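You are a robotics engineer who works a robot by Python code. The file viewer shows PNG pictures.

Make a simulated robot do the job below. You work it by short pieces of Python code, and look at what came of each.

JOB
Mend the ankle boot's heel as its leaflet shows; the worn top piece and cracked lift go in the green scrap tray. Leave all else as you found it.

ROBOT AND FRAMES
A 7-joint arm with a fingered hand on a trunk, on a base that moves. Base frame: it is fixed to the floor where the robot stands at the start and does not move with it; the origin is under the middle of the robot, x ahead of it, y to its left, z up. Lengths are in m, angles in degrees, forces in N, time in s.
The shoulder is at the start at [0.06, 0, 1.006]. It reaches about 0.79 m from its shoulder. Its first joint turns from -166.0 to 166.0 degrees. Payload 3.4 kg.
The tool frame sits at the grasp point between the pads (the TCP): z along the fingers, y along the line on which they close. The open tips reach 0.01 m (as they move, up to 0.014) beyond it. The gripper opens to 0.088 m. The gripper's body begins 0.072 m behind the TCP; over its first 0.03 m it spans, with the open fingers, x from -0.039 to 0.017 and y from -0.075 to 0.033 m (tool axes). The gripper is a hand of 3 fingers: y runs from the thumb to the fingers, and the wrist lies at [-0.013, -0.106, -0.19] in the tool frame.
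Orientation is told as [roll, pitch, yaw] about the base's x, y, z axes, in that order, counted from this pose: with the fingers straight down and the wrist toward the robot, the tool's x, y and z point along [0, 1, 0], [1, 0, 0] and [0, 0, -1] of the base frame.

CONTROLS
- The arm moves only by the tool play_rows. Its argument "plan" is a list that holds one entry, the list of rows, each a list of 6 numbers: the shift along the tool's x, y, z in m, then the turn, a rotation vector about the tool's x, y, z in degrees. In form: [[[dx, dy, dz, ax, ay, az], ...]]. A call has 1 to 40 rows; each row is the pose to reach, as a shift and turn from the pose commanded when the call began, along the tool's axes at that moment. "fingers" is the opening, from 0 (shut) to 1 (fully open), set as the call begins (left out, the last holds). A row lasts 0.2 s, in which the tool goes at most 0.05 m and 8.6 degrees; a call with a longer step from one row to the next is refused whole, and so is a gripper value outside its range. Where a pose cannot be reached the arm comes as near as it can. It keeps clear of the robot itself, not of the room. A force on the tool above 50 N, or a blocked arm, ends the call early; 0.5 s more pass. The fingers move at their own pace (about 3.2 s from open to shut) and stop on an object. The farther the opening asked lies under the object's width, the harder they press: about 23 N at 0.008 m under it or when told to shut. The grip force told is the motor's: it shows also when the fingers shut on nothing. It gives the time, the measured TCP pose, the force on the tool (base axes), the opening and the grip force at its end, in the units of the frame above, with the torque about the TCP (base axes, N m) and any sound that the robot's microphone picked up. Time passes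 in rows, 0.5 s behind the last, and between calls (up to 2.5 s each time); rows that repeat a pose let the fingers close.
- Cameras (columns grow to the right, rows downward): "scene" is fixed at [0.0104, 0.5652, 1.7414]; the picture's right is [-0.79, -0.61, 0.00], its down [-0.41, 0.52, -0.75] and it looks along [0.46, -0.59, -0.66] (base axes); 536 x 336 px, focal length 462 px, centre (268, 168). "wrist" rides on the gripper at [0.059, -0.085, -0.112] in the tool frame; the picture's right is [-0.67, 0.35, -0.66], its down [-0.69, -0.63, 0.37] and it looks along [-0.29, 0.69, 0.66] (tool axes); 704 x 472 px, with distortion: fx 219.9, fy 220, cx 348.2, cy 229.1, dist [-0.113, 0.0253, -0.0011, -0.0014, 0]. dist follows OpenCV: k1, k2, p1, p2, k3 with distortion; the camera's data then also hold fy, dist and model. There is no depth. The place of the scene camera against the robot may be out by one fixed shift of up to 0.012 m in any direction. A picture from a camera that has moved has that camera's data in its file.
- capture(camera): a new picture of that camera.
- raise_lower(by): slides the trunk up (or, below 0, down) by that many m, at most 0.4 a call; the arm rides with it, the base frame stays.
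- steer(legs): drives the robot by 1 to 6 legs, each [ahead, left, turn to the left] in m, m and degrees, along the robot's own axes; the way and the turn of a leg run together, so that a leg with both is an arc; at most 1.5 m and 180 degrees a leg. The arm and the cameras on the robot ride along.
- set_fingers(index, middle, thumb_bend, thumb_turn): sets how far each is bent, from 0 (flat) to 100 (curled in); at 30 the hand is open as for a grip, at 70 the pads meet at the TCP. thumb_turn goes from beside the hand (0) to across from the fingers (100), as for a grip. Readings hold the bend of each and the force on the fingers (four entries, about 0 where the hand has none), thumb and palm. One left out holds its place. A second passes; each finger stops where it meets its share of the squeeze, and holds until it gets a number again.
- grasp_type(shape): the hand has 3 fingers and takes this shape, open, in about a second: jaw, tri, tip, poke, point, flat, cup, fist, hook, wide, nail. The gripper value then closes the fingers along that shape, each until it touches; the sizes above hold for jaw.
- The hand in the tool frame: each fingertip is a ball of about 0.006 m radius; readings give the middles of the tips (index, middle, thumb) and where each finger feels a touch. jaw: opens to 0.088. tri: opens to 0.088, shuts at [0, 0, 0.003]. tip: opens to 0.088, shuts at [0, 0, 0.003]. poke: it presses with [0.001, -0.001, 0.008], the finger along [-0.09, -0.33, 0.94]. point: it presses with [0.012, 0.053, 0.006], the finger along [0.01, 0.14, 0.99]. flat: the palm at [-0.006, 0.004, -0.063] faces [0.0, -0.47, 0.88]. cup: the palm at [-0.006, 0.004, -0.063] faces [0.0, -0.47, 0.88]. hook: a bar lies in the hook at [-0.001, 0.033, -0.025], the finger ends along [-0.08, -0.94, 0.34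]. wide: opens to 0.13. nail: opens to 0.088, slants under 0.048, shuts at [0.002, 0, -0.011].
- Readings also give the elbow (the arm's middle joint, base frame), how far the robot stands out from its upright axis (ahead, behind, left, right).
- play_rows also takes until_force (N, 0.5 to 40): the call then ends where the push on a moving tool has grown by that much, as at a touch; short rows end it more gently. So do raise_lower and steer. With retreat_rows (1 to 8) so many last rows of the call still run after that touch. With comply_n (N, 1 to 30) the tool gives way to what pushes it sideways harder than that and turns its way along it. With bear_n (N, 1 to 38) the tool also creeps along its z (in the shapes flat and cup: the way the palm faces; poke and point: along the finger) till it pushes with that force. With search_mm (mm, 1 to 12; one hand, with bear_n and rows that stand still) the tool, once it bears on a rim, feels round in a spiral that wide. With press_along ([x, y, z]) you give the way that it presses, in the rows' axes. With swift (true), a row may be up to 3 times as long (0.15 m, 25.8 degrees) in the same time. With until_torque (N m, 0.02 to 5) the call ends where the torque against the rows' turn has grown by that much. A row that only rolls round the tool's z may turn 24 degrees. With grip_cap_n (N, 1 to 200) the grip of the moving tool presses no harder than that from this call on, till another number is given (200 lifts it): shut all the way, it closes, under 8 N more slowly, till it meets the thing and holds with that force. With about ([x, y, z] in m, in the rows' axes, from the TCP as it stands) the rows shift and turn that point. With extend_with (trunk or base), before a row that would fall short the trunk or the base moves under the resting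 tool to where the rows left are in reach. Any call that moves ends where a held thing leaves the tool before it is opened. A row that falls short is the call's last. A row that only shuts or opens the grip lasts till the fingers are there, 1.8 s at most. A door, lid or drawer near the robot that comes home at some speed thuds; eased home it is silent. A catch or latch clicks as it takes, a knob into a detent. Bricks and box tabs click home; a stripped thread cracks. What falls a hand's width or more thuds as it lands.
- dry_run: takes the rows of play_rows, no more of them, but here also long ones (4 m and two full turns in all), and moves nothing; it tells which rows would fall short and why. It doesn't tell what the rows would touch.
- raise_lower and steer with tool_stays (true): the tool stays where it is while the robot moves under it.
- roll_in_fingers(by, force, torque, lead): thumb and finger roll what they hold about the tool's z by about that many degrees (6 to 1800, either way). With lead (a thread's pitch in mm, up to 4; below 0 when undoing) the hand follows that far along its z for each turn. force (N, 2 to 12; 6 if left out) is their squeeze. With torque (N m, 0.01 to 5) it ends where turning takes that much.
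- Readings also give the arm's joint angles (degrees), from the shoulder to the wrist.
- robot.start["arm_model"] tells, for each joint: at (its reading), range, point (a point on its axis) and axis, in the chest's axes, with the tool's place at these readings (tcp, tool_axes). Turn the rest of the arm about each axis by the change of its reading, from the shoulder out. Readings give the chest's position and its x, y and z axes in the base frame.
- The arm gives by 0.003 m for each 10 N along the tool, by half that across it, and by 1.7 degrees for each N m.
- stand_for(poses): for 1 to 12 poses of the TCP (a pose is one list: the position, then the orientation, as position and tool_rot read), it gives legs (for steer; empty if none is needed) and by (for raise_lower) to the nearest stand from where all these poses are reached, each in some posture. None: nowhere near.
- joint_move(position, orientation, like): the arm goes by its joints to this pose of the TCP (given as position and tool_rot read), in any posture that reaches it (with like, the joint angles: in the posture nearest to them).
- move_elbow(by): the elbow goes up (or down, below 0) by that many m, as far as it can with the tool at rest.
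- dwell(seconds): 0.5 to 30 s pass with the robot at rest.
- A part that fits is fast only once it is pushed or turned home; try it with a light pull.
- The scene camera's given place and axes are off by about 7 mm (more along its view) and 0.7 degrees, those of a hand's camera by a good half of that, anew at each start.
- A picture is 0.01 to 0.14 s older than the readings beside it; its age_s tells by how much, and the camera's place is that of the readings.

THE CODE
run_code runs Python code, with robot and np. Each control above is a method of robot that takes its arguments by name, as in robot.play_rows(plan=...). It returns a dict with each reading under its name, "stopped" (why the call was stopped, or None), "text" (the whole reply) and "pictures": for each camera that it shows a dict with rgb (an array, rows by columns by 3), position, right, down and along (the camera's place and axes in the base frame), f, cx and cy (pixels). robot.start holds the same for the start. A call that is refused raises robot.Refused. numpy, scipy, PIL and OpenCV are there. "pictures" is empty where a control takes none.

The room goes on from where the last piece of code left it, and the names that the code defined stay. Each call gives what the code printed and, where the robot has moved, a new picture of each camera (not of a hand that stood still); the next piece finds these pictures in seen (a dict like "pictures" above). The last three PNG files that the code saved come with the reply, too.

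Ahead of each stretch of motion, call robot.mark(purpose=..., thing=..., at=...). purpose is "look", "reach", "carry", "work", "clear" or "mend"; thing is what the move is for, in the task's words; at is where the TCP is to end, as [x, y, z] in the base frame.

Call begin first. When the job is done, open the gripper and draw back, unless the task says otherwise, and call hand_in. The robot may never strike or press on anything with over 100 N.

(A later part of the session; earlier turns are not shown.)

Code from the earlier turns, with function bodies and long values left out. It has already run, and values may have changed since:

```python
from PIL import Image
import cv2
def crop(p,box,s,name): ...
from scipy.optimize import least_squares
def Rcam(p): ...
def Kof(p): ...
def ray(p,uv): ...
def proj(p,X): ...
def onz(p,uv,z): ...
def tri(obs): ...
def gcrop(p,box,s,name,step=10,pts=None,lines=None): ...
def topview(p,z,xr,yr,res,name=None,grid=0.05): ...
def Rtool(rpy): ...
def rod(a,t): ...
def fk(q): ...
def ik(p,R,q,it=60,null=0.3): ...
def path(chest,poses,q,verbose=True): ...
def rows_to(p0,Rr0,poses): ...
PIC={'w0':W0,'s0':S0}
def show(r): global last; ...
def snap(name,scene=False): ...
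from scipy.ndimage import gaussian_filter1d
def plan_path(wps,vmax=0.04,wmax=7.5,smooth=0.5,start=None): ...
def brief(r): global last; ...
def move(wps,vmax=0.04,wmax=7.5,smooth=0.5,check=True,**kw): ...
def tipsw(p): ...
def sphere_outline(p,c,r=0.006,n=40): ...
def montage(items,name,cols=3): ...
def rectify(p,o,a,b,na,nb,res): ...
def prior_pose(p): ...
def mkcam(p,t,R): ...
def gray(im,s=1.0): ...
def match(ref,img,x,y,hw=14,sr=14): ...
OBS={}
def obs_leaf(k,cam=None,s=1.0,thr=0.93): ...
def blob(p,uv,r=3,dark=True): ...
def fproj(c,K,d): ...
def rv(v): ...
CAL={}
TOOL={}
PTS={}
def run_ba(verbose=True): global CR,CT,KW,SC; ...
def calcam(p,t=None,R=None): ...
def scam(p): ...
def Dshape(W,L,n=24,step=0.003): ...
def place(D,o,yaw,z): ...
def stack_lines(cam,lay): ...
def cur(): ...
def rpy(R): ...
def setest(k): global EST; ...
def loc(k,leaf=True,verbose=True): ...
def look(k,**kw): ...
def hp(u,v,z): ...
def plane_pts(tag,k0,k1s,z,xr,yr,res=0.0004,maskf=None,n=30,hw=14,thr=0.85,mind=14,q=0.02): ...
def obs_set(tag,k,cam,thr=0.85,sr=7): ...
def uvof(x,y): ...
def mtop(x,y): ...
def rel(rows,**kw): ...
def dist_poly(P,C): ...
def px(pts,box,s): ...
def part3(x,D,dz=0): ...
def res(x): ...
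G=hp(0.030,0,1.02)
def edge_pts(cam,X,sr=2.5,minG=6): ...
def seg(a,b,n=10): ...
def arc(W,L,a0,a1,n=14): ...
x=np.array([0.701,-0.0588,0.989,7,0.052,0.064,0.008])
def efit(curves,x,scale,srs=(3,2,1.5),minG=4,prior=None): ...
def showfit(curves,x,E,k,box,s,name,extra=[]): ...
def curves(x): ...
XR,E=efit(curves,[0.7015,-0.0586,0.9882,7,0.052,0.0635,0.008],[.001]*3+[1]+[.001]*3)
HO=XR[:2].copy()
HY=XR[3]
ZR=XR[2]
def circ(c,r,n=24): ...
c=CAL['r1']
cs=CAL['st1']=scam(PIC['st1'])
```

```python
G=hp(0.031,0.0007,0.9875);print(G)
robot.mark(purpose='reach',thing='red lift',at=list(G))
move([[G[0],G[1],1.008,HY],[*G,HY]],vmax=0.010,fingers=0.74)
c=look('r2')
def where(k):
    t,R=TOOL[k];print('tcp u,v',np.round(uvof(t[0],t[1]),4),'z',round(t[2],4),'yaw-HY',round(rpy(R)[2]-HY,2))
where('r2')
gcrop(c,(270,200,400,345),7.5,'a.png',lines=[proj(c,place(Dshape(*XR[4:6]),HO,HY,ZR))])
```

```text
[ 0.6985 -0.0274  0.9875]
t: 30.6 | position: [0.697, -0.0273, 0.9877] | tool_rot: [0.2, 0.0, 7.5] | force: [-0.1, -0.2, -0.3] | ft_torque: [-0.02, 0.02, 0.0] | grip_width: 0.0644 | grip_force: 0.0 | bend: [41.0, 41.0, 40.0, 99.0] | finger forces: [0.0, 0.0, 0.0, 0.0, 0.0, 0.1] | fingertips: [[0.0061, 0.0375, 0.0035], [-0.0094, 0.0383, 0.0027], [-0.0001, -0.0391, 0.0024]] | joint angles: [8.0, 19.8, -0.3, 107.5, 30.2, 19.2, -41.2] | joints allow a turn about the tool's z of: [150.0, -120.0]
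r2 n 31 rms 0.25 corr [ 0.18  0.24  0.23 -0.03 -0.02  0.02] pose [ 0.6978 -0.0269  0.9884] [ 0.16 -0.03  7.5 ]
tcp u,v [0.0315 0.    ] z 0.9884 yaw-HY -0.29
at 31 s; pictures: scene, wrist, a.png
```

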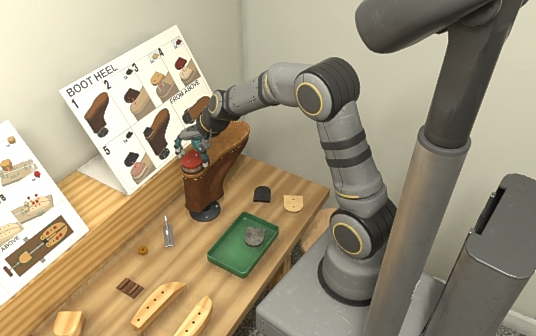

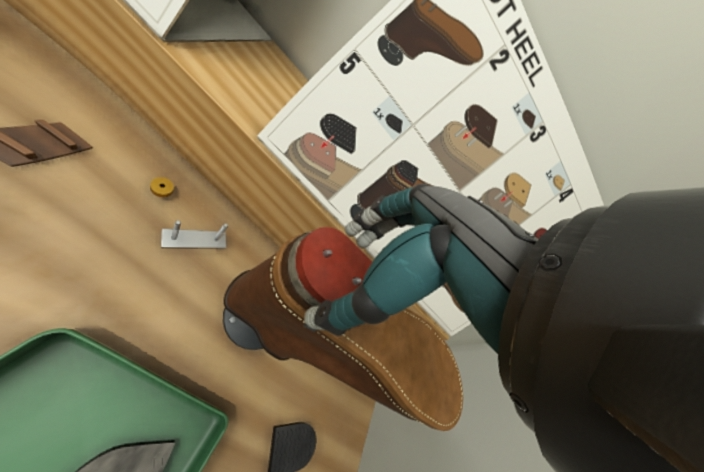

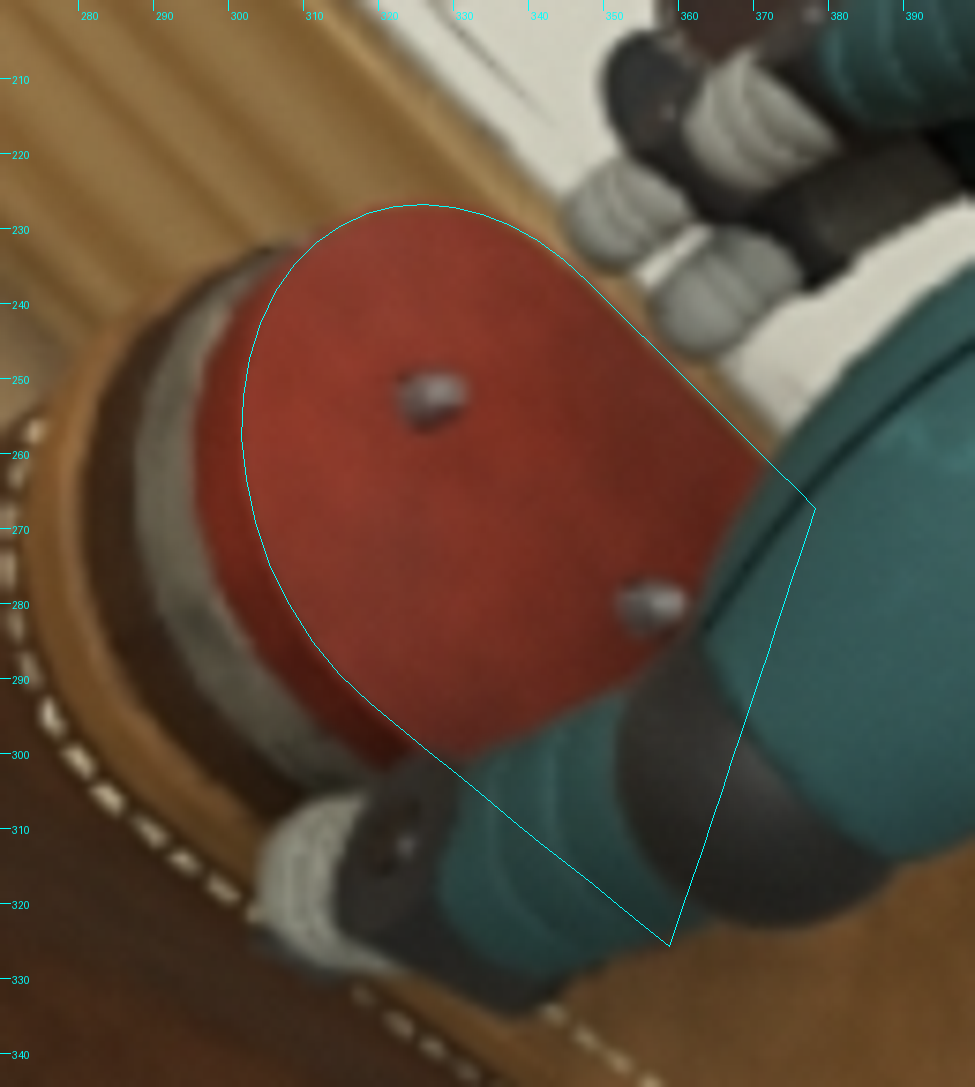

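```python
rel([[0,0.0003,0.0014]]*4,fingers=0.35,grip_cap_n=14)
c=look('r3');where('r3')
p,e=cur()
robot.mark(purpose='work',thing='red lift',at=[p[0],p[1],p[2]+0.02])
up=Rtool(e).T@np.array([0,0,1.])
rel([up*d for d in [0.001,0.002,0.003,0.004]],until_force=7)
c=look('r4');where('r4')
montage([('r3',(330,272),60),('r4',(330,272),60)],'a.png',2)
gcrop(c,(270,200,400,345),7.5,'b.png',lines=[proj(c,place(Dshape(*XR[4:6]),HO,HY,ZR))])
```

```text
t: 31.7 | position: [0.6974, -0.0278, 0.9877] | tool_rot: [0.2, 0.0, 7.5] | force: [-0.5, 0.3, 0.3] | mean force: [0.2, 0.23, 0.63] | ft_torque: [0.02, 0.01, 0.0] | grip_width: 0.0473 | grip_force: 14.9 | bend: [49.0, 49.0, 48.0, 100.0] | finger forces: [8.8, 3.6, 0.0, 0.0, 12.4, 0.0] | fingertips: [[0.0045, 0.028, 0.0043], [-0.0093, 0.0294, 0.0036], [-0.0001, -0.0311, 0.0028]] | touch: [[0.0054, 0.0253, 0.0037], [-0.0089, 0.0254, 0.0032], [-0.0001, -0.0271, 0.0025]] | joint angles: [8.0, 20.0, -0.2, 107.3, 30.3, 19.2, -41.3] | joints allow a turn about the tool's z of: [150.0, -110.0]
r3 n 32 rms 0.43 corr [ 0.12  0.3   0.1  -0.04 -0.03 -0.01] pose [ 0.6981 -0.0274  0.9883] [ 0.16 -0.06  7.46]
tcp u,v [0.031  0.0003] z 0.9883 yaw-HY -0.33
t: 32.9 | position: [0.6979, -0.0273, 0.9922] | tool_rot: [0.2, 0.0, 7.5] | force: [0.2, -0.8, 0.3] | ft_torque: [0.01, -0.02, 0.01] | grip_width: 0.0458 | grip_force: 14.5 | bend: [50.0, 49.0, 48.0, 100.0] | finger forces: [9.2, 4.2, 0.0, 0.1, 13.2, 0.0] | fingertips: [[0.0045, 0.028, 0.0043], [-0.0093, 0.0294, 0.0036], [-0.0001, -0.0311, 0.0028]] | touch: [[0.0048, 0.0251, 0.0045], [-0.0089, 0.0247, 0.0031], [0.0003, -0.0274, 0.0026]] | joint angles: [7.6, 19.5, -0.7, 107.1, 29.7, 19.8, -40.6] | joints allow a turn about the tool's z of: [150.0, -110.0]
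r4 n 32 rms 0.42 corr [ 0.3   0.06 -0.25 -0.1  -0.03 -0.03] pose [ 0.6983 -0.0273  0.9923] [ 0.17 -0.06  7.49]
tcp u,v [0.0311 0.0005] z 0.9923 yaw-HY -0.3
at 33 s; pictures: scene, wrist, a.png, b.png
```

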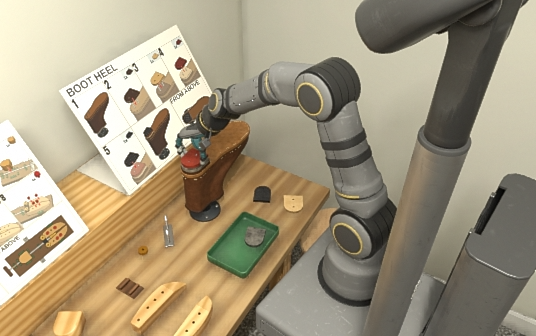

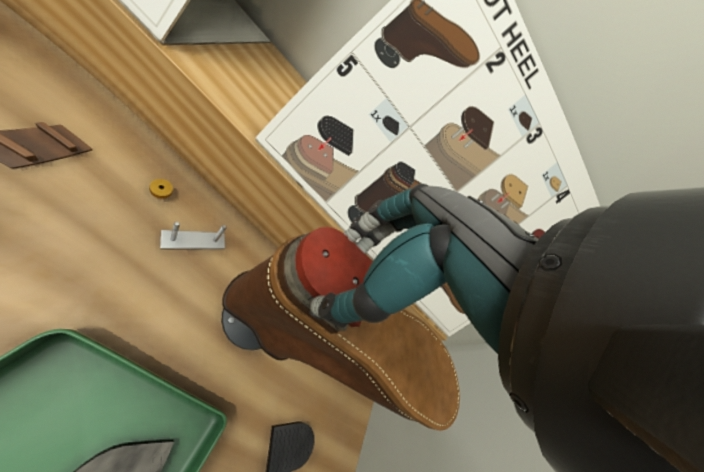

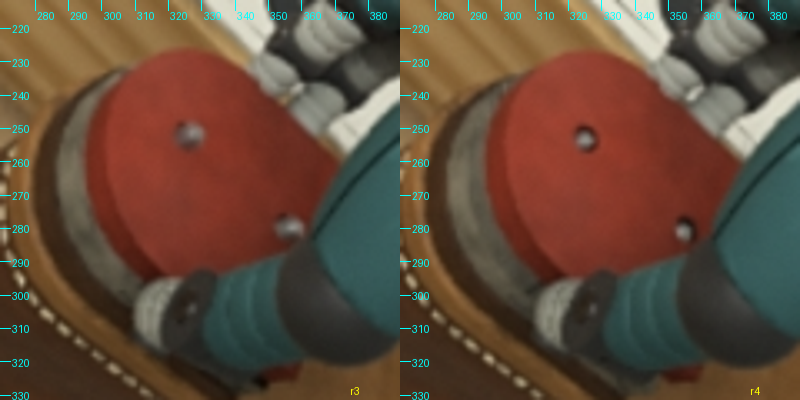

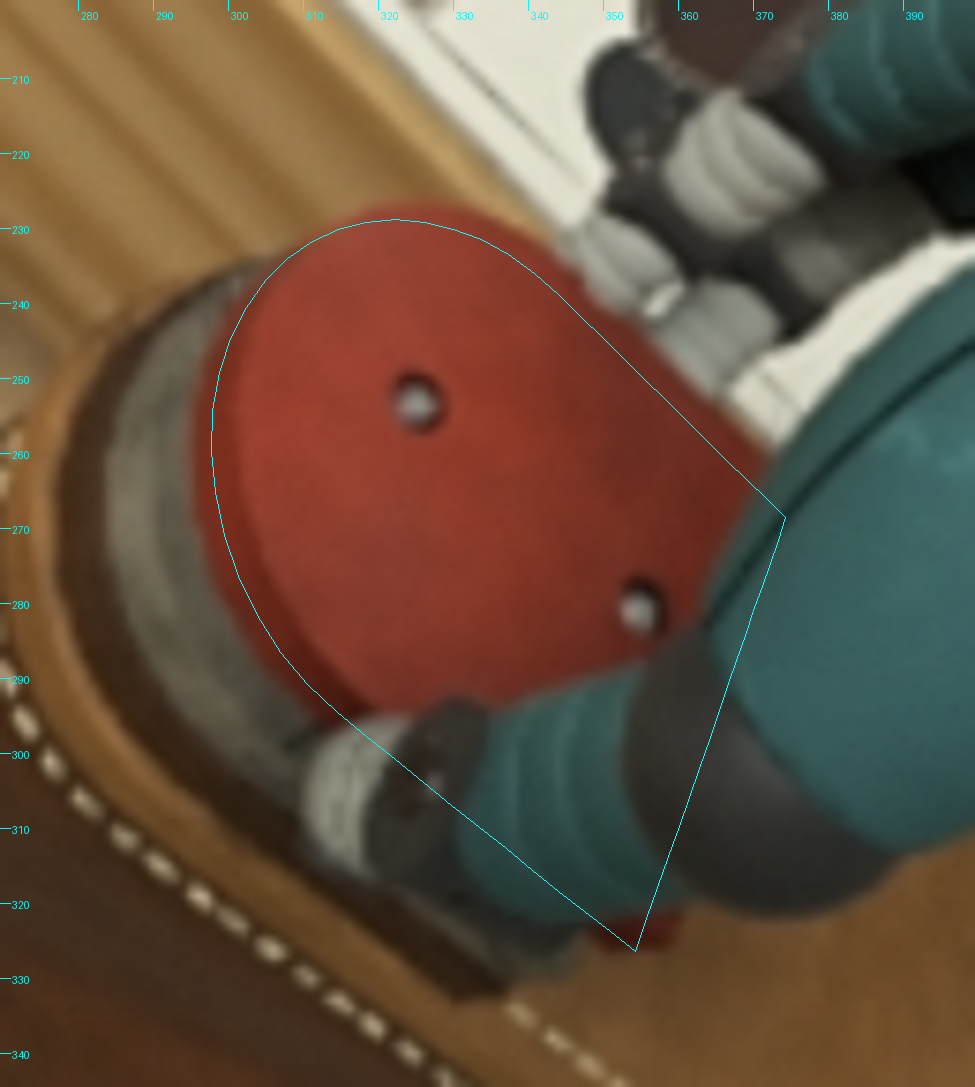

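```python
rel([up*d for d in [0.002,0.005,0.008,0.012,0.016,0.020,0.022]],until_force=7,grip_cap_n=10)
c=look('r5');where('r5')
ims=[np.array(topview(CAL[k],0.964,(0.64,0.80),(-0.29,0.02),0.0005,grid=0.02)) for k in ['r1','w1','w2','st1']]
Image.fromarray(np.vstack([np.hstack(ims[:2]),np.hstack(ims[2:])])).save('a.png')
gcrop(c,(250,200,400,350),7,'b.png')
```

```text
t: 34.8 | position: [0.6996, -0.0265, 1.0137] | tool_rot: [0.1, -0.1, 7.5] | force: [0.4, -0.3, 0.0] | ft_torque: [0.0, 0.0, -0.02] | grip_width: 0.0462 | grip_force: 11.0 | bend: [50.0, 50.0, 49.0, 100.0] | finger forces: [7.0, 2.9, 0.0, 0.0, 10.1, 0.0] | fingertips: [[0.0048, 0.0281, 0.0031], [-0.0093, 0.0294, 0.0036], [0.0005, -0.0307, 0.0022]] | touch: [[0.0046, 0.0251, 0.003], [-0.0096, 0.0242, 0.003], [0.0007, -0.0281, 0.002]] | joint angles: [5.7, 17.3, -2.8, 105.8, 26.8, 23.1, -36.9] | joints allow a turn about the tool's z of: [10.0, -110.0]
r5 n 32 rms 0.85 corr [-0.99  0.06 -0.21  0.01 -0.04  0.  ] pose [ 0.6986 -0.0269  1.0137] [ 0.15 -0.11  7.51]
tcp u,v [0.0315 0.0008] z 1.0137 yaw-HY -0.28
at 35 s; pictures: scene, wrist, a.png, b.png
```

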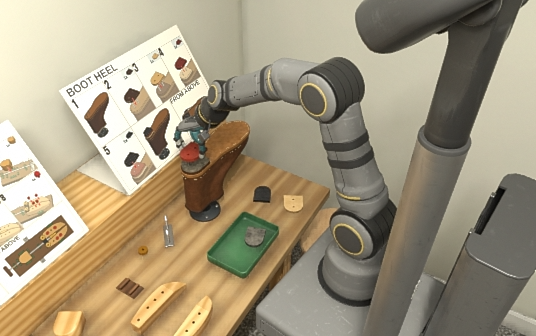

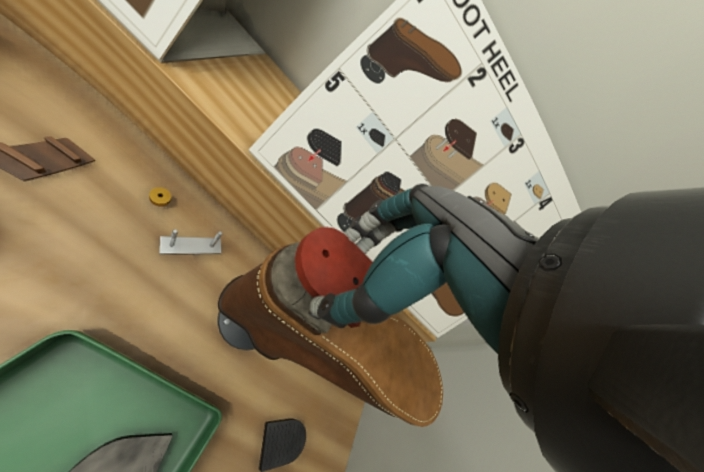

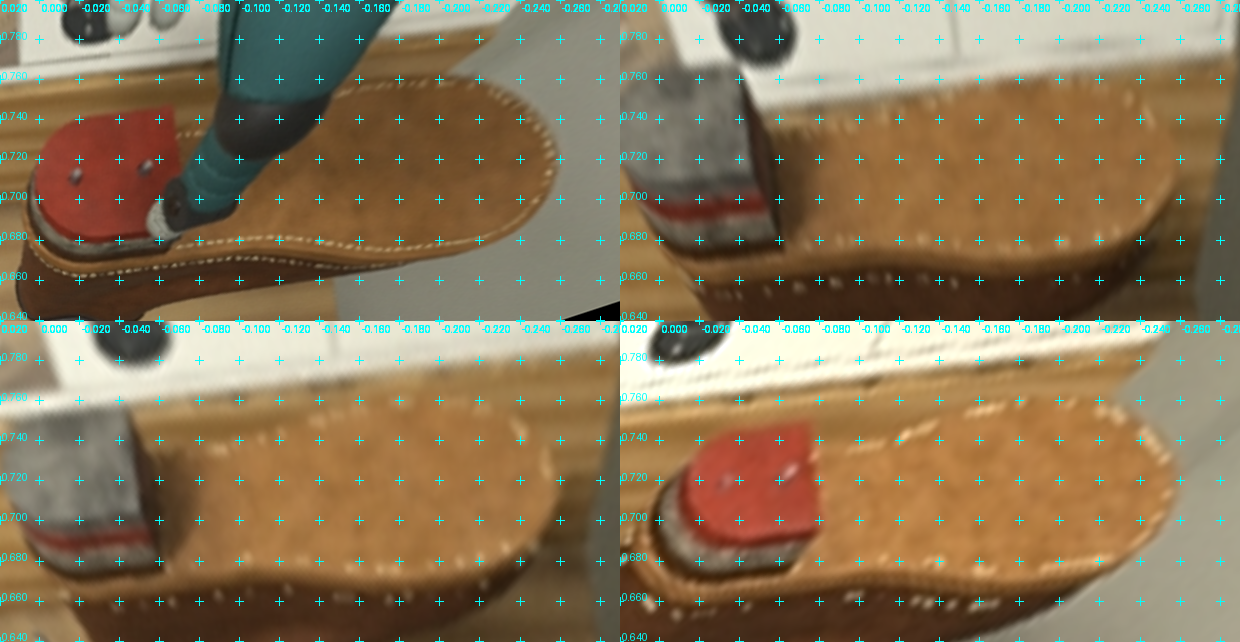

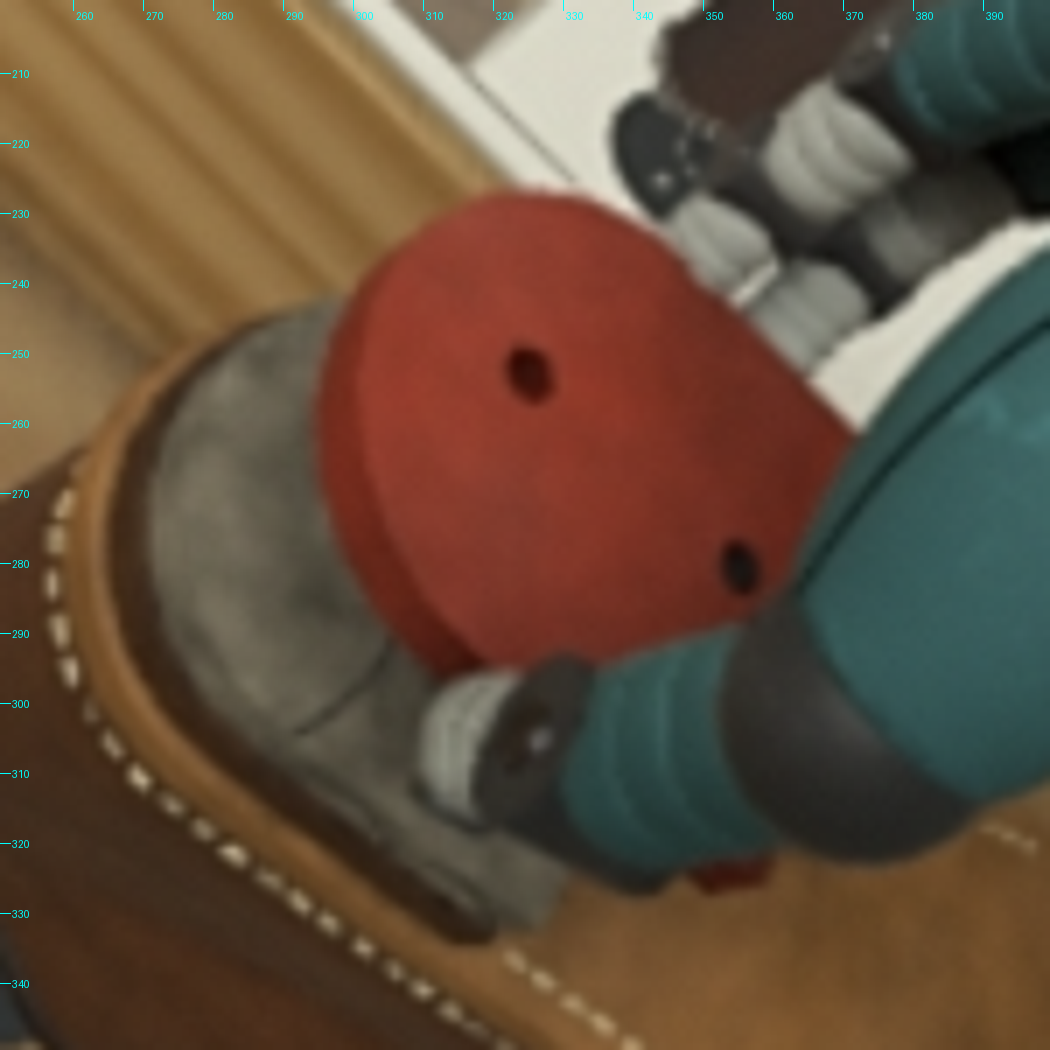

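```python
robot.mark(purpose='carry',thing='red lift',at=[0.718,-0.18,0.973])
move([[0.708,-0.10,1.016,HY],[0.718,-0.18,1.005,HY],[0.718,-0.18,0.988,HY]],vmax=0.035,smooth=0.3)
c=look('r6')
move([[0.718,-0.18,0.969,HY]],vmax=0.004,until_force=2.0)
c=look('r7')
gcrop(c,(250,200,400,350),7,'b.png')
```

```text
t: 37.2 | position: [0.7179, -0.1808, 0.985] | tool_rot: [-0.2, -0.3, 8.0] | force: [0.0, -0.7, -0.6] | ft_torque: [-0.02, -0.03, -0.01] | grip_width: 0.0463 | grip_force: 10.3 | bend: [50.0, 50.0, 48.0, 100.0] | finger forces: [6.5, 2.7, 0.1, 0.1, 9.2, 0.0] | fingertips: [[0.0048, 0.0281, 0.0031], [-0.0084, 0.0283, 0.0027], [-0.0015, -0.0321, 0.0028]] | touch: [[0.0052, 0.0244, 0.0028], [-0.0094, 0.0239, 0.0031], [0.0008, -0.0286, 0.0019]] | joint angles: [28.3, 32.9, 1.4, 88.0, 37.7, 33.0, -62.6] | joints allow a turn about the tool's z of: [130.0, -60.0]
r6 n 31 rms 0.98 corr [ 0.41  0.34  0.01 -0.05 -0.01  0.04] pose [ 0.7184 -0.1796  0.986 ] [-0.24 -0.3   8.  ]
t: 39.0 | position: [0.7168, -0.181, 0.9754] | tool_rot: [0.0, 0.2, 8.0] | force: [0.6, 0.1, 1.7] | ft_torque: [0.01, -0.09, -0.02] | grip_width: 0.0464 | grip_force: 9.8 | bend: [50.0, 50.0, 48.0, 100.0] | finger forces: [7.5, 3.5, 0.0, 0.0, 9.6, 0.0] | fingertips: [[0.0048, 0.0281, 0.0031], [-0.0084, 0.0296, 0.0018], [0.0002, -0.0315, 0.0032]] | touch: [[0.0055, 0.0248, 0.0043], [-0.0081, 0.0268, 0.0058], [-0.0005, -0.0278, 0.0022]] | joint angles: [28.5, 34.2, 1.7, 88.0, 37.9, 32.3, -63.1] | joints allow a turn about the tool's z of: [130.0, -60.0] | stopped in row 6: the force on the tool changed by as much as was asked; the commanded pose now lies on the row's line, as far along as the tool got
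r7 n 31 rms 1.21 corr [ 0.21  0.23 -1.06 -0.07 -0.    0.02] pose [ 0.7175 -0.1801  0.9749] [-0.08  0.24  8.02]
at 39 s; pictures: scene, wrist, b.png
```

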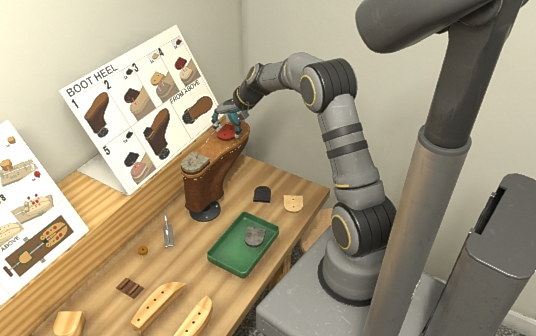

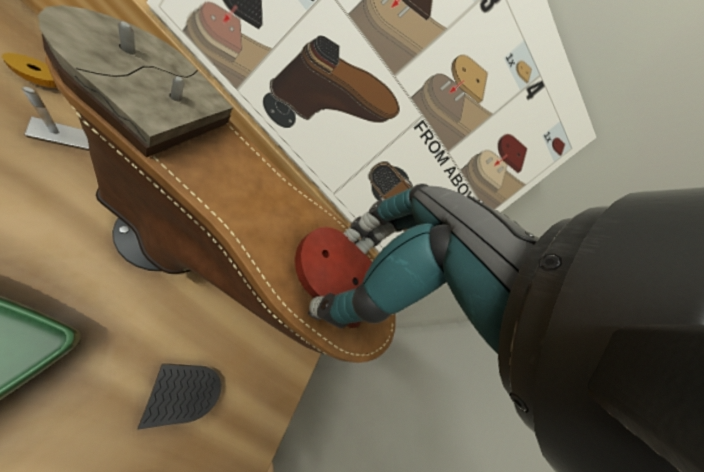

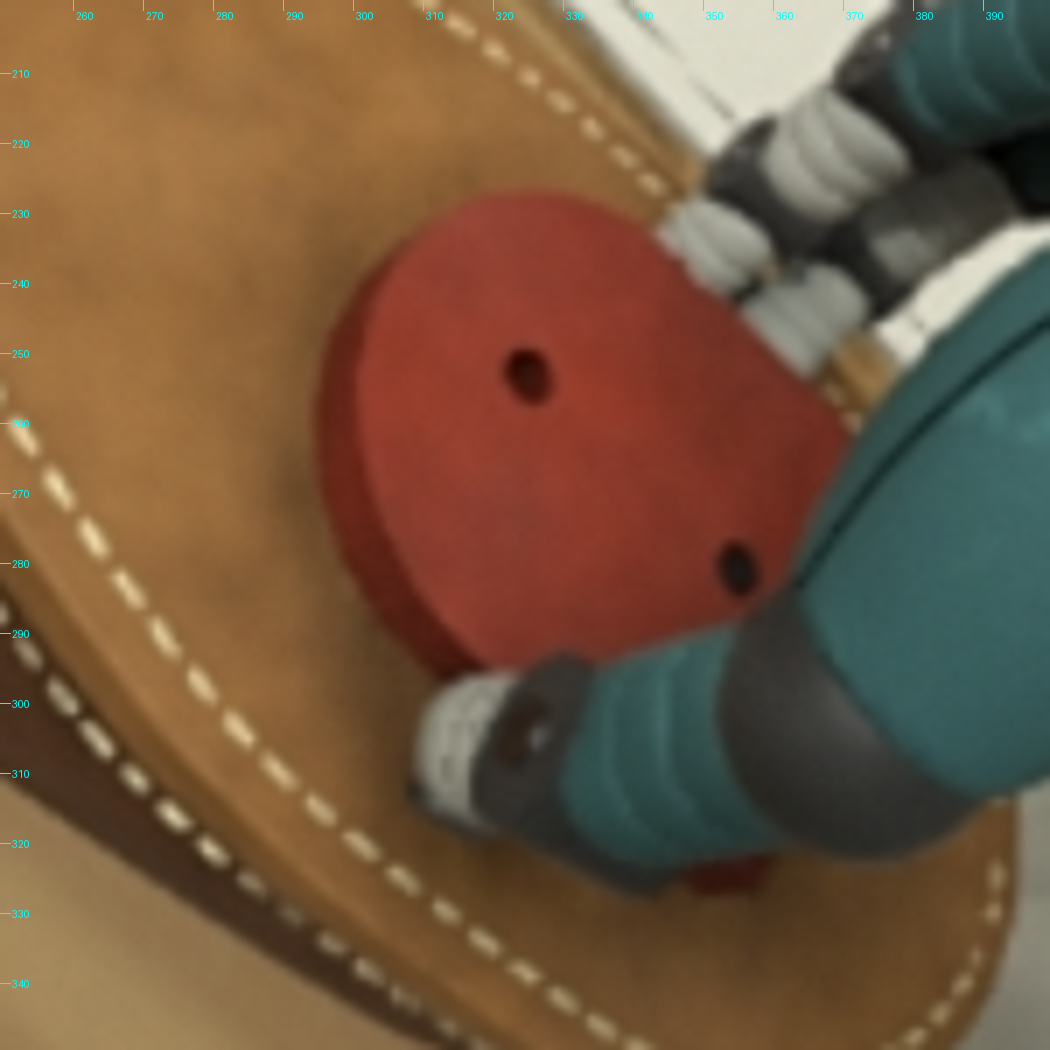

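```python
robot.mark(purpose='clear',thing='red lift',at=[0.718,-0.18,1.0])
rel([[0,0,0]]*2,fingers=0.76)
c=look('r8')
G=hp(0.031,0.0007,1.012)
robot.mark(purpose='reach',thing='cracked lift',at=list(hp(0.031,0.0007,0.98)))
move([[0.7175,-0.18,1.005,HY],[0.712,-0.13,1.02,HY],[0.702,-0.055,1.02,HY],[*G,HY]],vmax=0.03,smooth=0.3)
c=look('k1');where('k1')
gcrop(c,(240,210,460,440),4.8,'a.png')
gcrop(CAL['r8'],(30,0,250,170),5.5,'b.png',lines=[proj(CAL['r8'],circ(hp(u,0,ZR+dz),0.002)) for u in(0.016,0.046) for dz in (-0.008,0.004)]+[proj(CAL['r8'],place(Dshape(0.054,0.064),HO,HY,ZR-0.008))])
```

```text
t: 40.9 | position: [0.7185, -0.1804, 0.975] | tool_rot: [-0.2, 0.4, 8.0] | force: [1.4, 0.9, 1.5] | mean force: [-0.03, 0.07, 0.67] | ft_torque: [0.0, -0.02, 0.05] | grip_width: 0.0696 | grip_force: 0.0 | bend: [40.0, 37.0, 39.0, 99.0] | finger forces: [0.1, 1.9, 0.0, 0.0, 0.1, 0.1] | fingertips: [[0.0054, 0.0389, 0.0027], [-0.0085, 0.0425, 0.0028], [0.0005, -0.0396, 0.0025]] | touch: [-, [-0.0062, 0.0433, 0.0097], -] | joint angles: [28.4, 34.3, 1.6, 87.9, 37.8, 32.4, -63.0] | joints allow a turn about the tool's z of: [130.0, -60.0]
r8 n 30 rms 1.08 corr [-0.12  0.34 -0.25 -0.02 -0.05  0.02] pose [ 0.7182 -0.1797  0.9745] [-0.11  0.36  8.  ]
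t: 43.1 | position: [0.7005, -0.0289, 1.0132] | tool_rot: [0.1, -0.1, 7.5] | force: [0.1, 0.1, -0.4] | ft_torque: [0.0, -0.02, -0.05] | grip_width: 0.0678 | grip_force: 0.1 | bend: [40.0, 40.0, 39.0, 99.0] | finger forces: [0.0, 0.0, 0.1, 0.1, 0.0, 0.0] | fingertips: [[0.0054, 0.0389, 0.0027], [-0.0093, 0.0403, 0.0028], [0.0005, -0.0396, 0.0025]] | joint angles: [7.5, 17.5, -1.1, 105.6, 26.1, 23.0, -36.9] | joints allow a turn about the tool's z of: [10.0, -110.0]
k1 n 32 rms 0.81 corr [-0.63 -0.03 -0.44 -0.01  0.01  0.01] pose [ 0.6993 -0.0299  1.0133] [ 0.13 -0.14  7.49]
tcp u,v [0.0284 0.0011] z 1.0133 yaw-HY -0.29
at 43 s; pictures: scene, wrist, a.png, b.png
```

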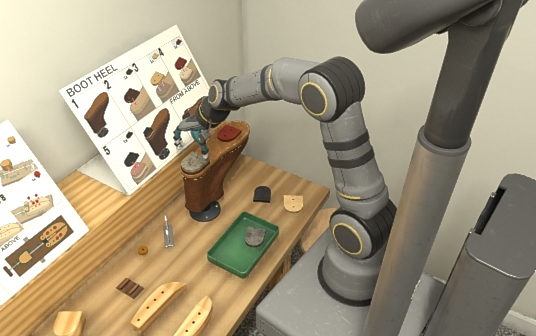

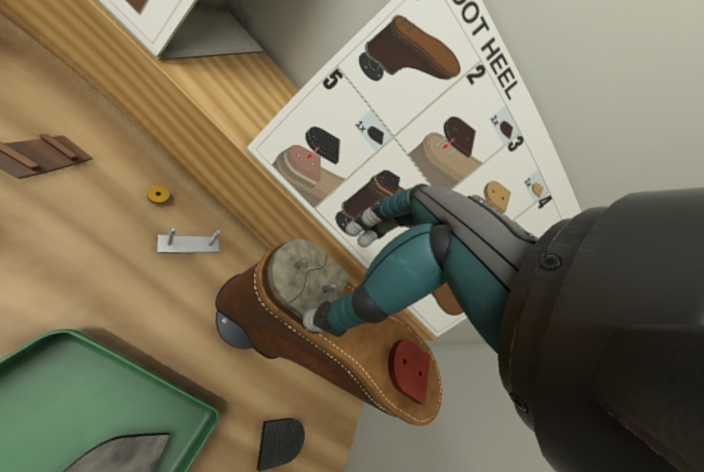

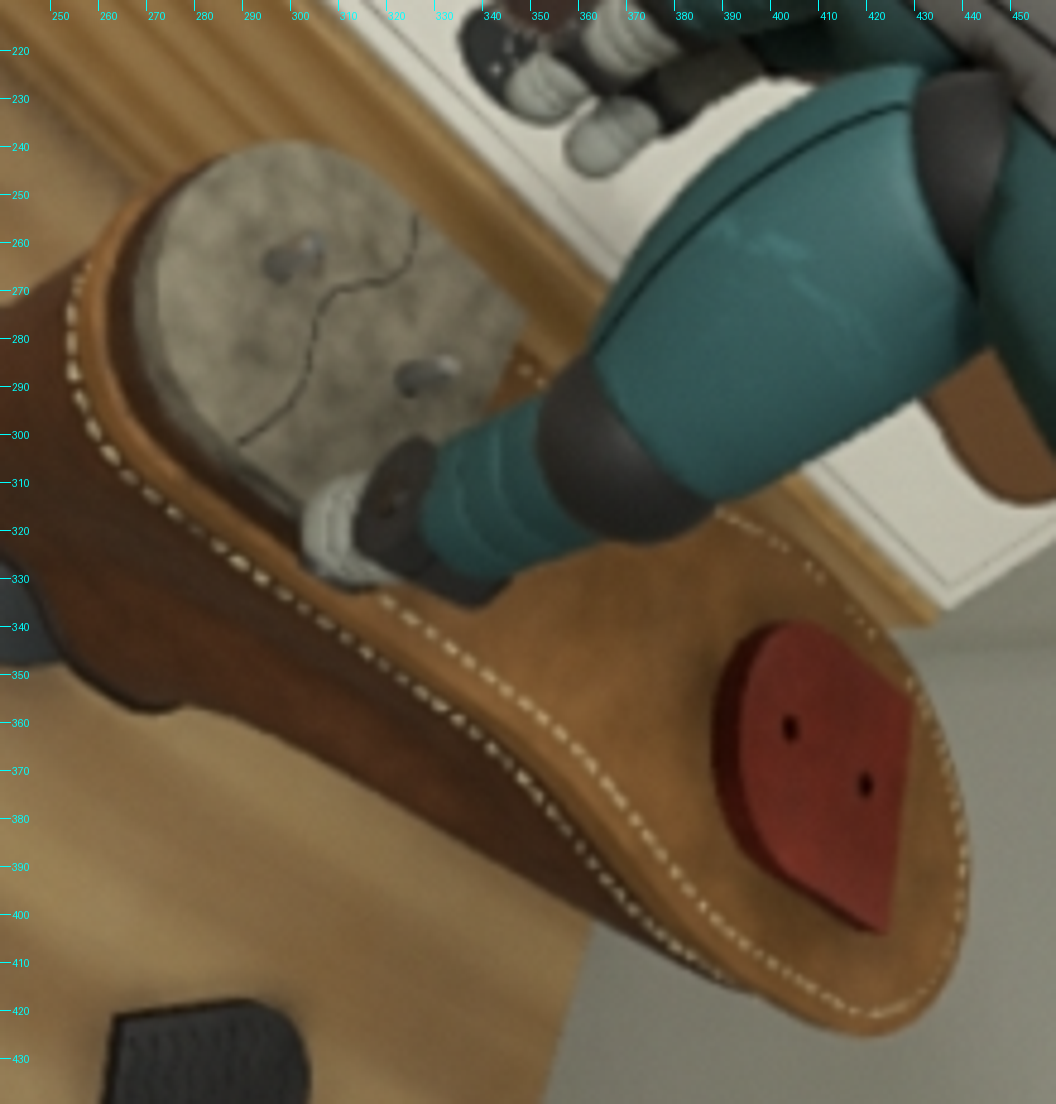

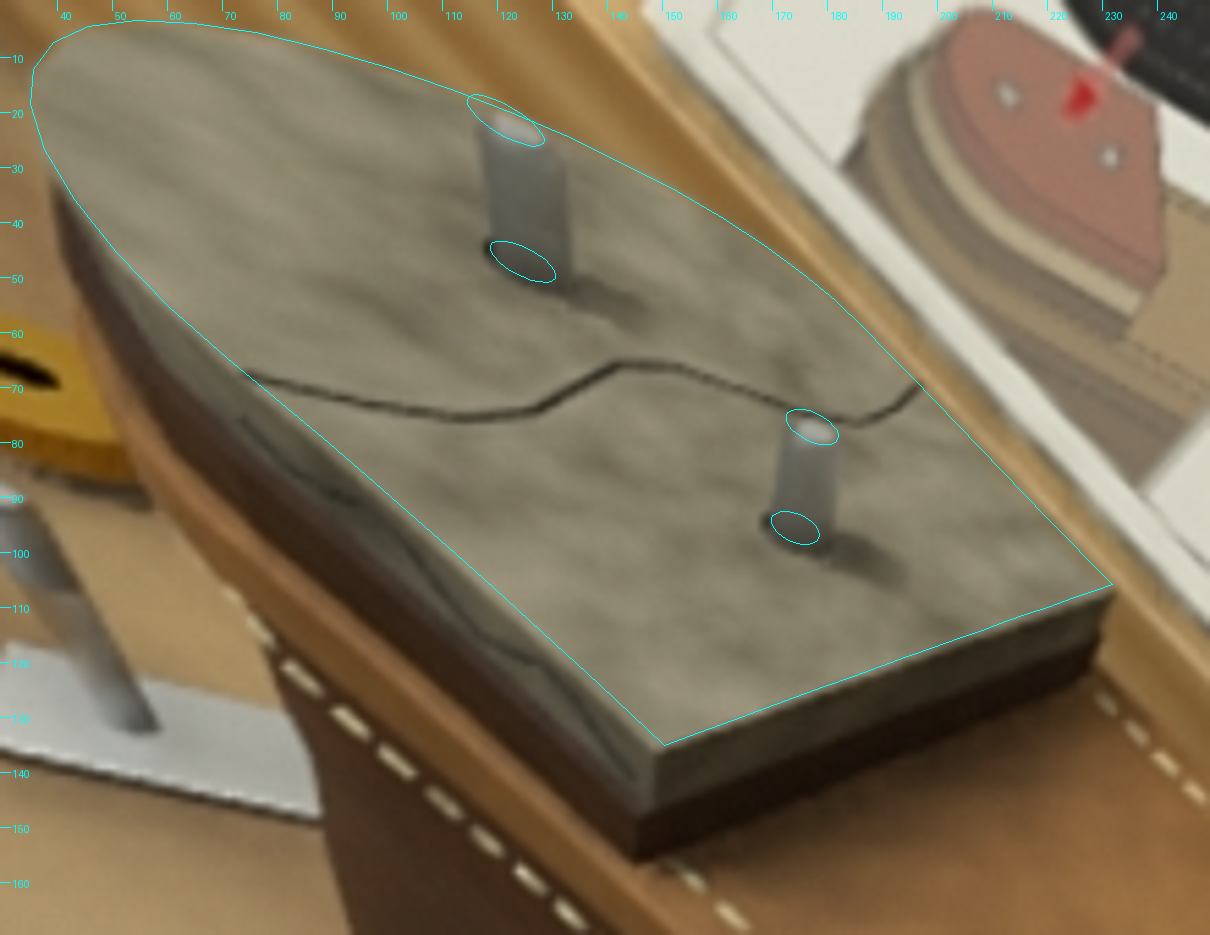

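```python
G=hp(0.031,0.0007,0.9797)
move([[G[0],G[1],1.0,HY],[*G,HY]],vmax=0.010)
c=look('k2');where('k2')
```

```text
t: 44.5 | position: [0.6974, -0.0253, 0.9809] | tool_rot: [0.2, -0.1, 7.5] | force: [-0.2, 1.1, 0.0] | ft_torque: [-0.01, 0.0, 0.01] | grip_width: 0.0678 | grip_force: 0.1 | bend: [40.0, 40.0, 39.0, 99.0] | finger forces: [0.1, 0.1, 0.0, 0.0, 0.1, 0.1] | fingertips: [[0.0054, 0.0389, 0.0027], [-0.0093, 0.0403, 0.0028], [0.0005, -0.0396, 0.0025]] | joint angles: [9.7, 20.6, 2.1, 108.0, 29.6, 17.6, -40.9] | joints allow a turn about the tool's z of: [150.0, -120.0]
k2 n 32 rms 0.58 corr [ 0.1   0.86 -0.41 -0.05  0.01  0.05] pose [ 0.698  -0.0245  0.9809] [ 0.17 -0.12  7.49]
tcp u,v [0.0339 0.0005] z 0.9809 yaw-HY -0.3
at 44 s; pictures: scene, wrist
```

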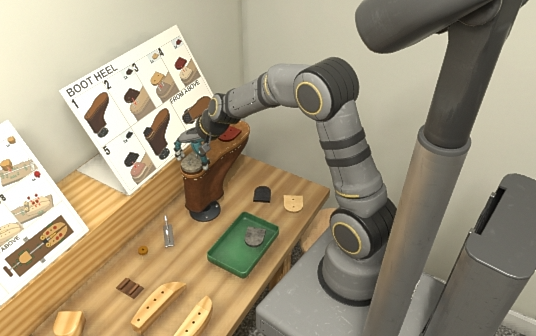

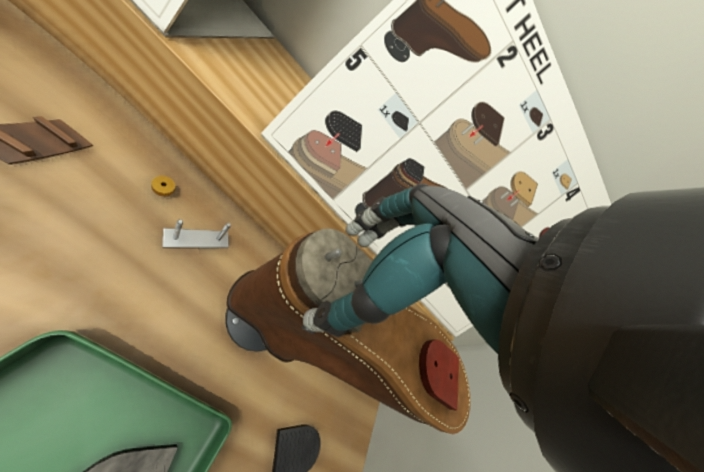

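```python
rel([[-0.0028,0.0002,0.0016]]*4,fingers=0.35,grip_cap_n=10)
c=look('k3');where('k3')
p,e=cur()
robot.mark(purpose='work',thing='cracked lift',at=[p[0],p[1],p[2]+0.035])
up=Rtool(e).T@np.array([0,0,1.])
rel([up*d for d in [0.001,0.003,0.006,0.009,0.012]],until_force=6)
c=look('k4');where('k4')
gcrop(c,(260,200,400,345),7.5,'b.png')
```

```text
t: 45.6 | position: [0.699, -0.0276, 0.9796] | tool_rot: [0.1, -0.1, 7.5] | force: [-1.1, 0.1, 2.6] | mean force: [0.44, 0.64, 1.69] | ft_torque: [-0.01, 0.01, -0.02] | grip_width: 0.0526 | grip_force: 4.6 | bend: [47.0, 47.0, 46.0, 99.0] | finger forces: [2.2, 2.0, 0.0, 0.0, 4.2, 0.0] | fingertips: [[0.0054, 0.0306, 0.0045], [-0.0091, 0.0308, 0.0035], [0.0005, -0.0328, 0.0027]] | touch: [[0.0051, 0.0271, 0.0041], [-0.0092, 0.0267, 0.0057], [-0.0004, -0.03, 0.0048]] | joint angles: [10.4, 20.9, 2.5, 107.9, 30.0, 17.5, -41.7] | joints allow a turn about the tool's z of: [150.0, -120.0]
k3 n 32 rms 0.44 corr [-0.52  0.08 -0.18 -0.   -0.05 -0.02] pose [ 0.6977 -0.027   0.9793] [ 0.16 -0.11  7.53]
tcp u,v [ 0.0314 -0.0001] z 0.9793 yaw-HY -0.25
t: 47.1 | position: [0.6992, -0.027, 0.99] | tool_rot: [0.1, -0.1, 7.5] | force: [0.0, 0.5, 0.2] | ft_torque: [-0.01, 0.0, -0.03] | grip_width: 0.0496 | grip_force: 9.8 | bend: [48.0, 48.0, 47.0, 100.0] | finger forces: [5.5, 3.8, 0.0, 0.0, 9.1, 0.0] | fingertips: [[0.0047, 0.0299, 0.0028], [-0.0094, 0.0298, 0.0028], [0.0005, -0.0328, 0.0027]] | touch: [[0.0044, 0.0262, 0.0029], [-0.0094, 0.0257, 0.0029], [0.0005, -0.0286, 0.0019]] | joint angles: [9.3, 19.7, 1.2, 107.3, 28.6, 19.2, -39.9] | joints allow a turn about the tool's z of: [150.0, -110.0]
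k4 n 32 rms 0.44 corr [-0.08  0.02 -0.1  -0.02  0.01 -0.02] pose [ 0.6982 -0.027   0.9902] [ 0.14 -0.09  7.48]
tcp u,v [0.0314 0.0004] z 0.9902 yaw-HY -0.31
at 47 s; pictures: scene, wrist, b.png
```

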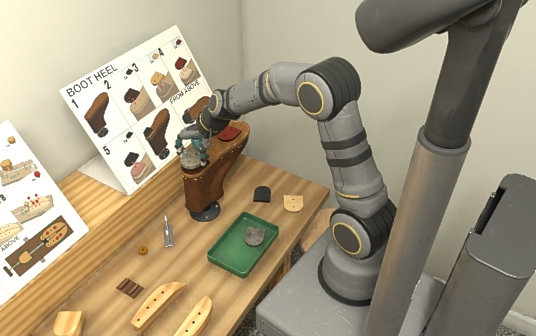

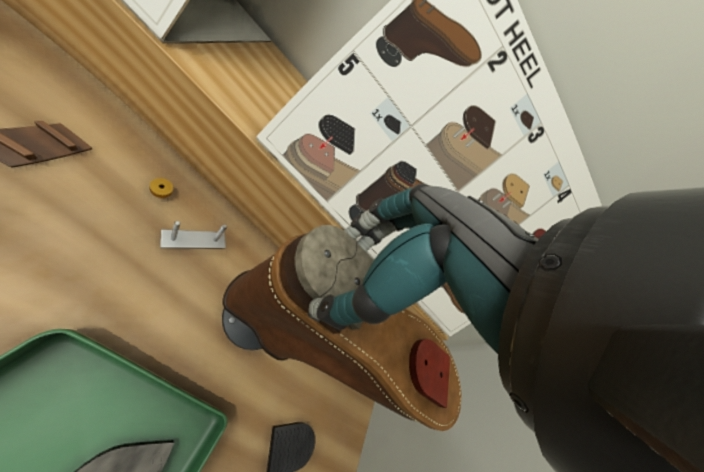

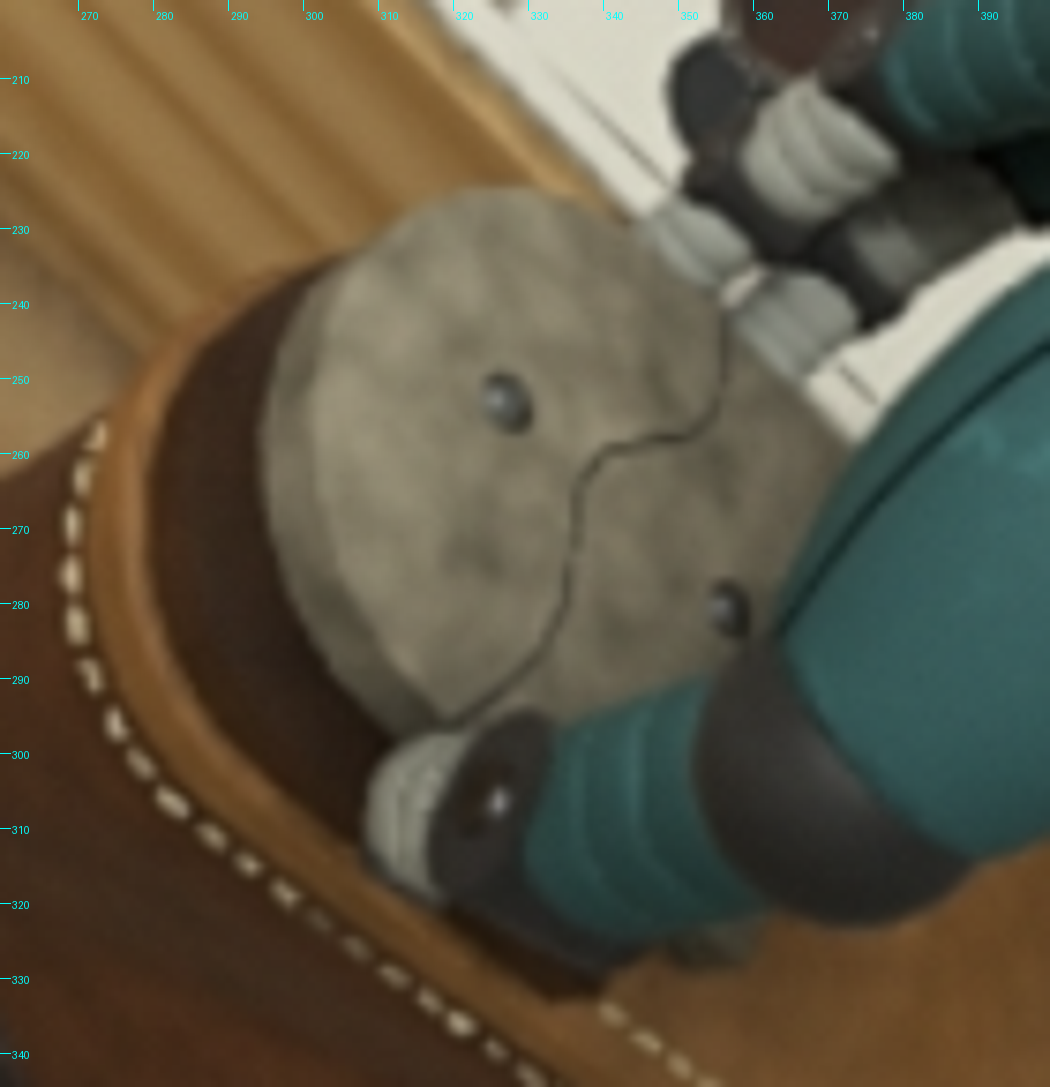

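```python
rel([up*d for d in [0.003,0.007,0.011,0.016,0.021,0.024]],until_force=6)
c=look('k5');where('k5')
for pit,yaw in [(0,7),(0,-15),(0,-30),(0,30),(0,50),(4,7),(6,7),(8,7),(4,-15),(4,25)]:
    Q,rows=plan_path([[0.69,-0.025,1.03,0,0,7],[0.60,0.0,1.02,0,pit/2,(14+yaw)/3],[0.525,0.022,0.92,0,pit,yaw],[0.518,0.024,0.825,0,pit,yaw],[0.518,0.024,0.795,0,pit,yaw]],smooth=0.6)
    print(pit,yaw,robot.dry_run(plan=[rows])['text'].split('\n')[0][:200])
```

```text
t: 49.0 | position: [0.6991, -0.026, 1.0136] | tool_rot: [0.1, -0.1, 7.5] | force: [0.3, 0.6, 0.4] | ft_torque: [0.04, 0.01, -0.01] | grip_width: 0.0496 | grip_force: 9.9 | bend: [48.0, 48.0, 47.0, 99.0] | finger forces: [5.7, 3.4, 0.0, 0.0, 9.3, 0.0] | fingertips: [[0.0047, 0.0299, 0.0028], [-0.0094, 0.0298, 0.0028], [0.0016, -0.0333, 0.0029]] | touch: [[0.005, 0.0275, 0.0029], [-0.0089, 0.0254, 0.0029], [0.0002, -0.0293, 0.0029]] | joint angles: [7.5, 17.3, -0.9, 105.7, 25.7, 23.1, -36.3] | joints allow a turn about the tool's z of: [10.0, -110.0]
k5 n 32 rms 0.81 corr [-0.05 -1.35  0.01 -0.01 -0.   -0.01] pose [ 0.6988 -0.0278  1.0142] [ 0.15 -0.12  7.52]
tcp u,v [0.0305 0.001 ] z 1.0142 yaw-HY -0.27
0 7 would fall short: row 7, 8, 9, 10, 11 (row 7: joint 4 at its end (1 is at the shoulder); short by 0.03 m and 0.0 degrees; another posture of the arm reaches the last pose; with extend_with the robot l
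0 -15 would fall short: row 7, 8, 9, 10, 11 (row 7: joint 4 at its end (1 is at the shoulder); short by 0.034 m and 3.0 degrees; another posture of the arm reaches the last pose; with extend_with the robot 
0 -30 would fall short: row 7, 8, 9 (row 7: joint 4 at its end (1 is at the shoulder); short by 0.014 m and 2.0 degrees; another posture of the arm reaches the last pose; with extend_with the robot looks fo
0 30 every row is in reach
0 50 every row is in reach
4 7 would fall short: row 7, 8, 9 (row 7: joint 4 at its end (1 is at the shoulder); short by 0.007 m and 0.0 degrees; another posture of the arm reaches the last pose; with extend_with the robot looks fo
6 7 would fall short: row 8 (row 8: joint 4 at its end (1 is at the shoulder); short by 0.012 m and 0.0 degrees; another posture of the arm reaches the last pose; with extend_with the robot looks for a pl
8 7 every row is in reach
4 -15 would fall short: row 7, 8, 9 (row 7: joint 4 at its end (1 is at the shoulder); short by 0.01 m and 1.0 degrees; another posture of the arm reaches the last pose; with extend_with the robot looks for
4 25 every row is in reach
at 49 s; pictures: scene, wrist
```

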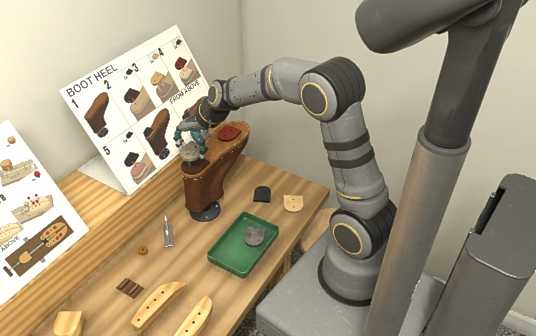

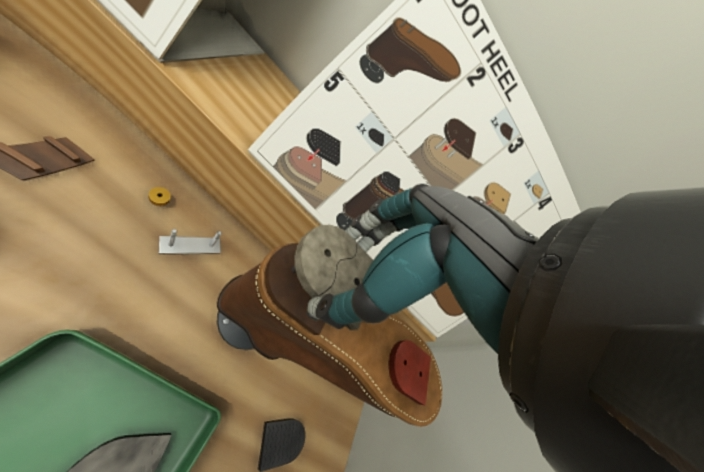

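```python
robot.mark(purpose='carry',thing='cracked lift',at=[0.518,0.025,0.795])
move([[0.69,-0.025,1.03,7],[0.60,0.0,1.02,18],[0.525,0.022,0.92,36],[0.518,0.025,0.825,36]],smooth=0.6)
c=look('t4',leaf=False)
move([[0.518,0.025,0.795,36]],vmax=0.006,until_force=2.5)
c=look('t5',leaf=False)
crop(PIC['st5'],(170,140,320,290),7,'a.png')
```

```text
t: 51.6 | position: [0.5157, 0.0238, 0.8247] | tool_rot: [0.0, 0.1, 36.3] | force: [-0.2, -0.6, -0.4] | ft_torque: [0.0, -0.01, -0.03] | grip_width: 0.0495 | grip_force: 9.2 | bend: [48.0, 48.0, 47.0, 100.0] | finger forces: [5.5, 4.2, 0.0, 0.0, 9.7, 0.0] | fingertips: [[0.0047, 0.0299, 0.0028], [-0.0094, 0.0298, 0.0028], [0.0004, -0.0333, 0.0028]] | touch: [[0.0058, 0.0262, 0.0031], [-0.0089, 0.0261, 0.0027], [-0.0005, -0.0288, 0.0022]] | joint angles: [13.0, 28.7, 0.5, 142.9, 121.5, 31.7, -168.3] | joints allow a turn about the tool's z of: [10.0, -200.0]
t4 n 1 rms 0.24 corr [ 0.15 -0.41 -0.07 -0.    0.   -0.02] pose [0.516  0.0227 0.8251] [ 0.02  0.16 36.32]
t: 53.7 | position: [0.5189, 0.0266, 0.7956] | tool_rot: [-0.1, 0.3, 36.0] | force: [0.3, 1.1, -0.8] | ft_torque: [0.02, -0.02, 0.03] | grip_width: 0.0499 | grip_force: 9.9 | bend: [48.0, 48.0, 47.0, 99.0] | finger forces: [5.7, 3.5, 0.0, 0.1, 9.4, 0.1] | fingertips: [[0.0047, 0.0299, 0.0028], [-0.0094, 0.0298, 0.0028], [0.001, -0.0329, 0.0034]] | touch: [[0.0055, 0.0256, 0.0032], [-0.0086, 0.0256, 0.0026], [0.0009, -0.0288, 0.0029]] | joint angles: [0.5, 37.2, -10.0, 140.1, 127.8, 39.3, -169.7] | joints allow a turn about the tool's z of: [20.0, -200.0]
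t5 n 1 rms 0.89 corr [ 0.59 -0.34  1.16  0.03 -0.05 -0.03] pose [0.5186 0.0262 0.7968] [-0.02  0.2  35.92]
at 54 s; pictures: scene, wrist, a.png
```

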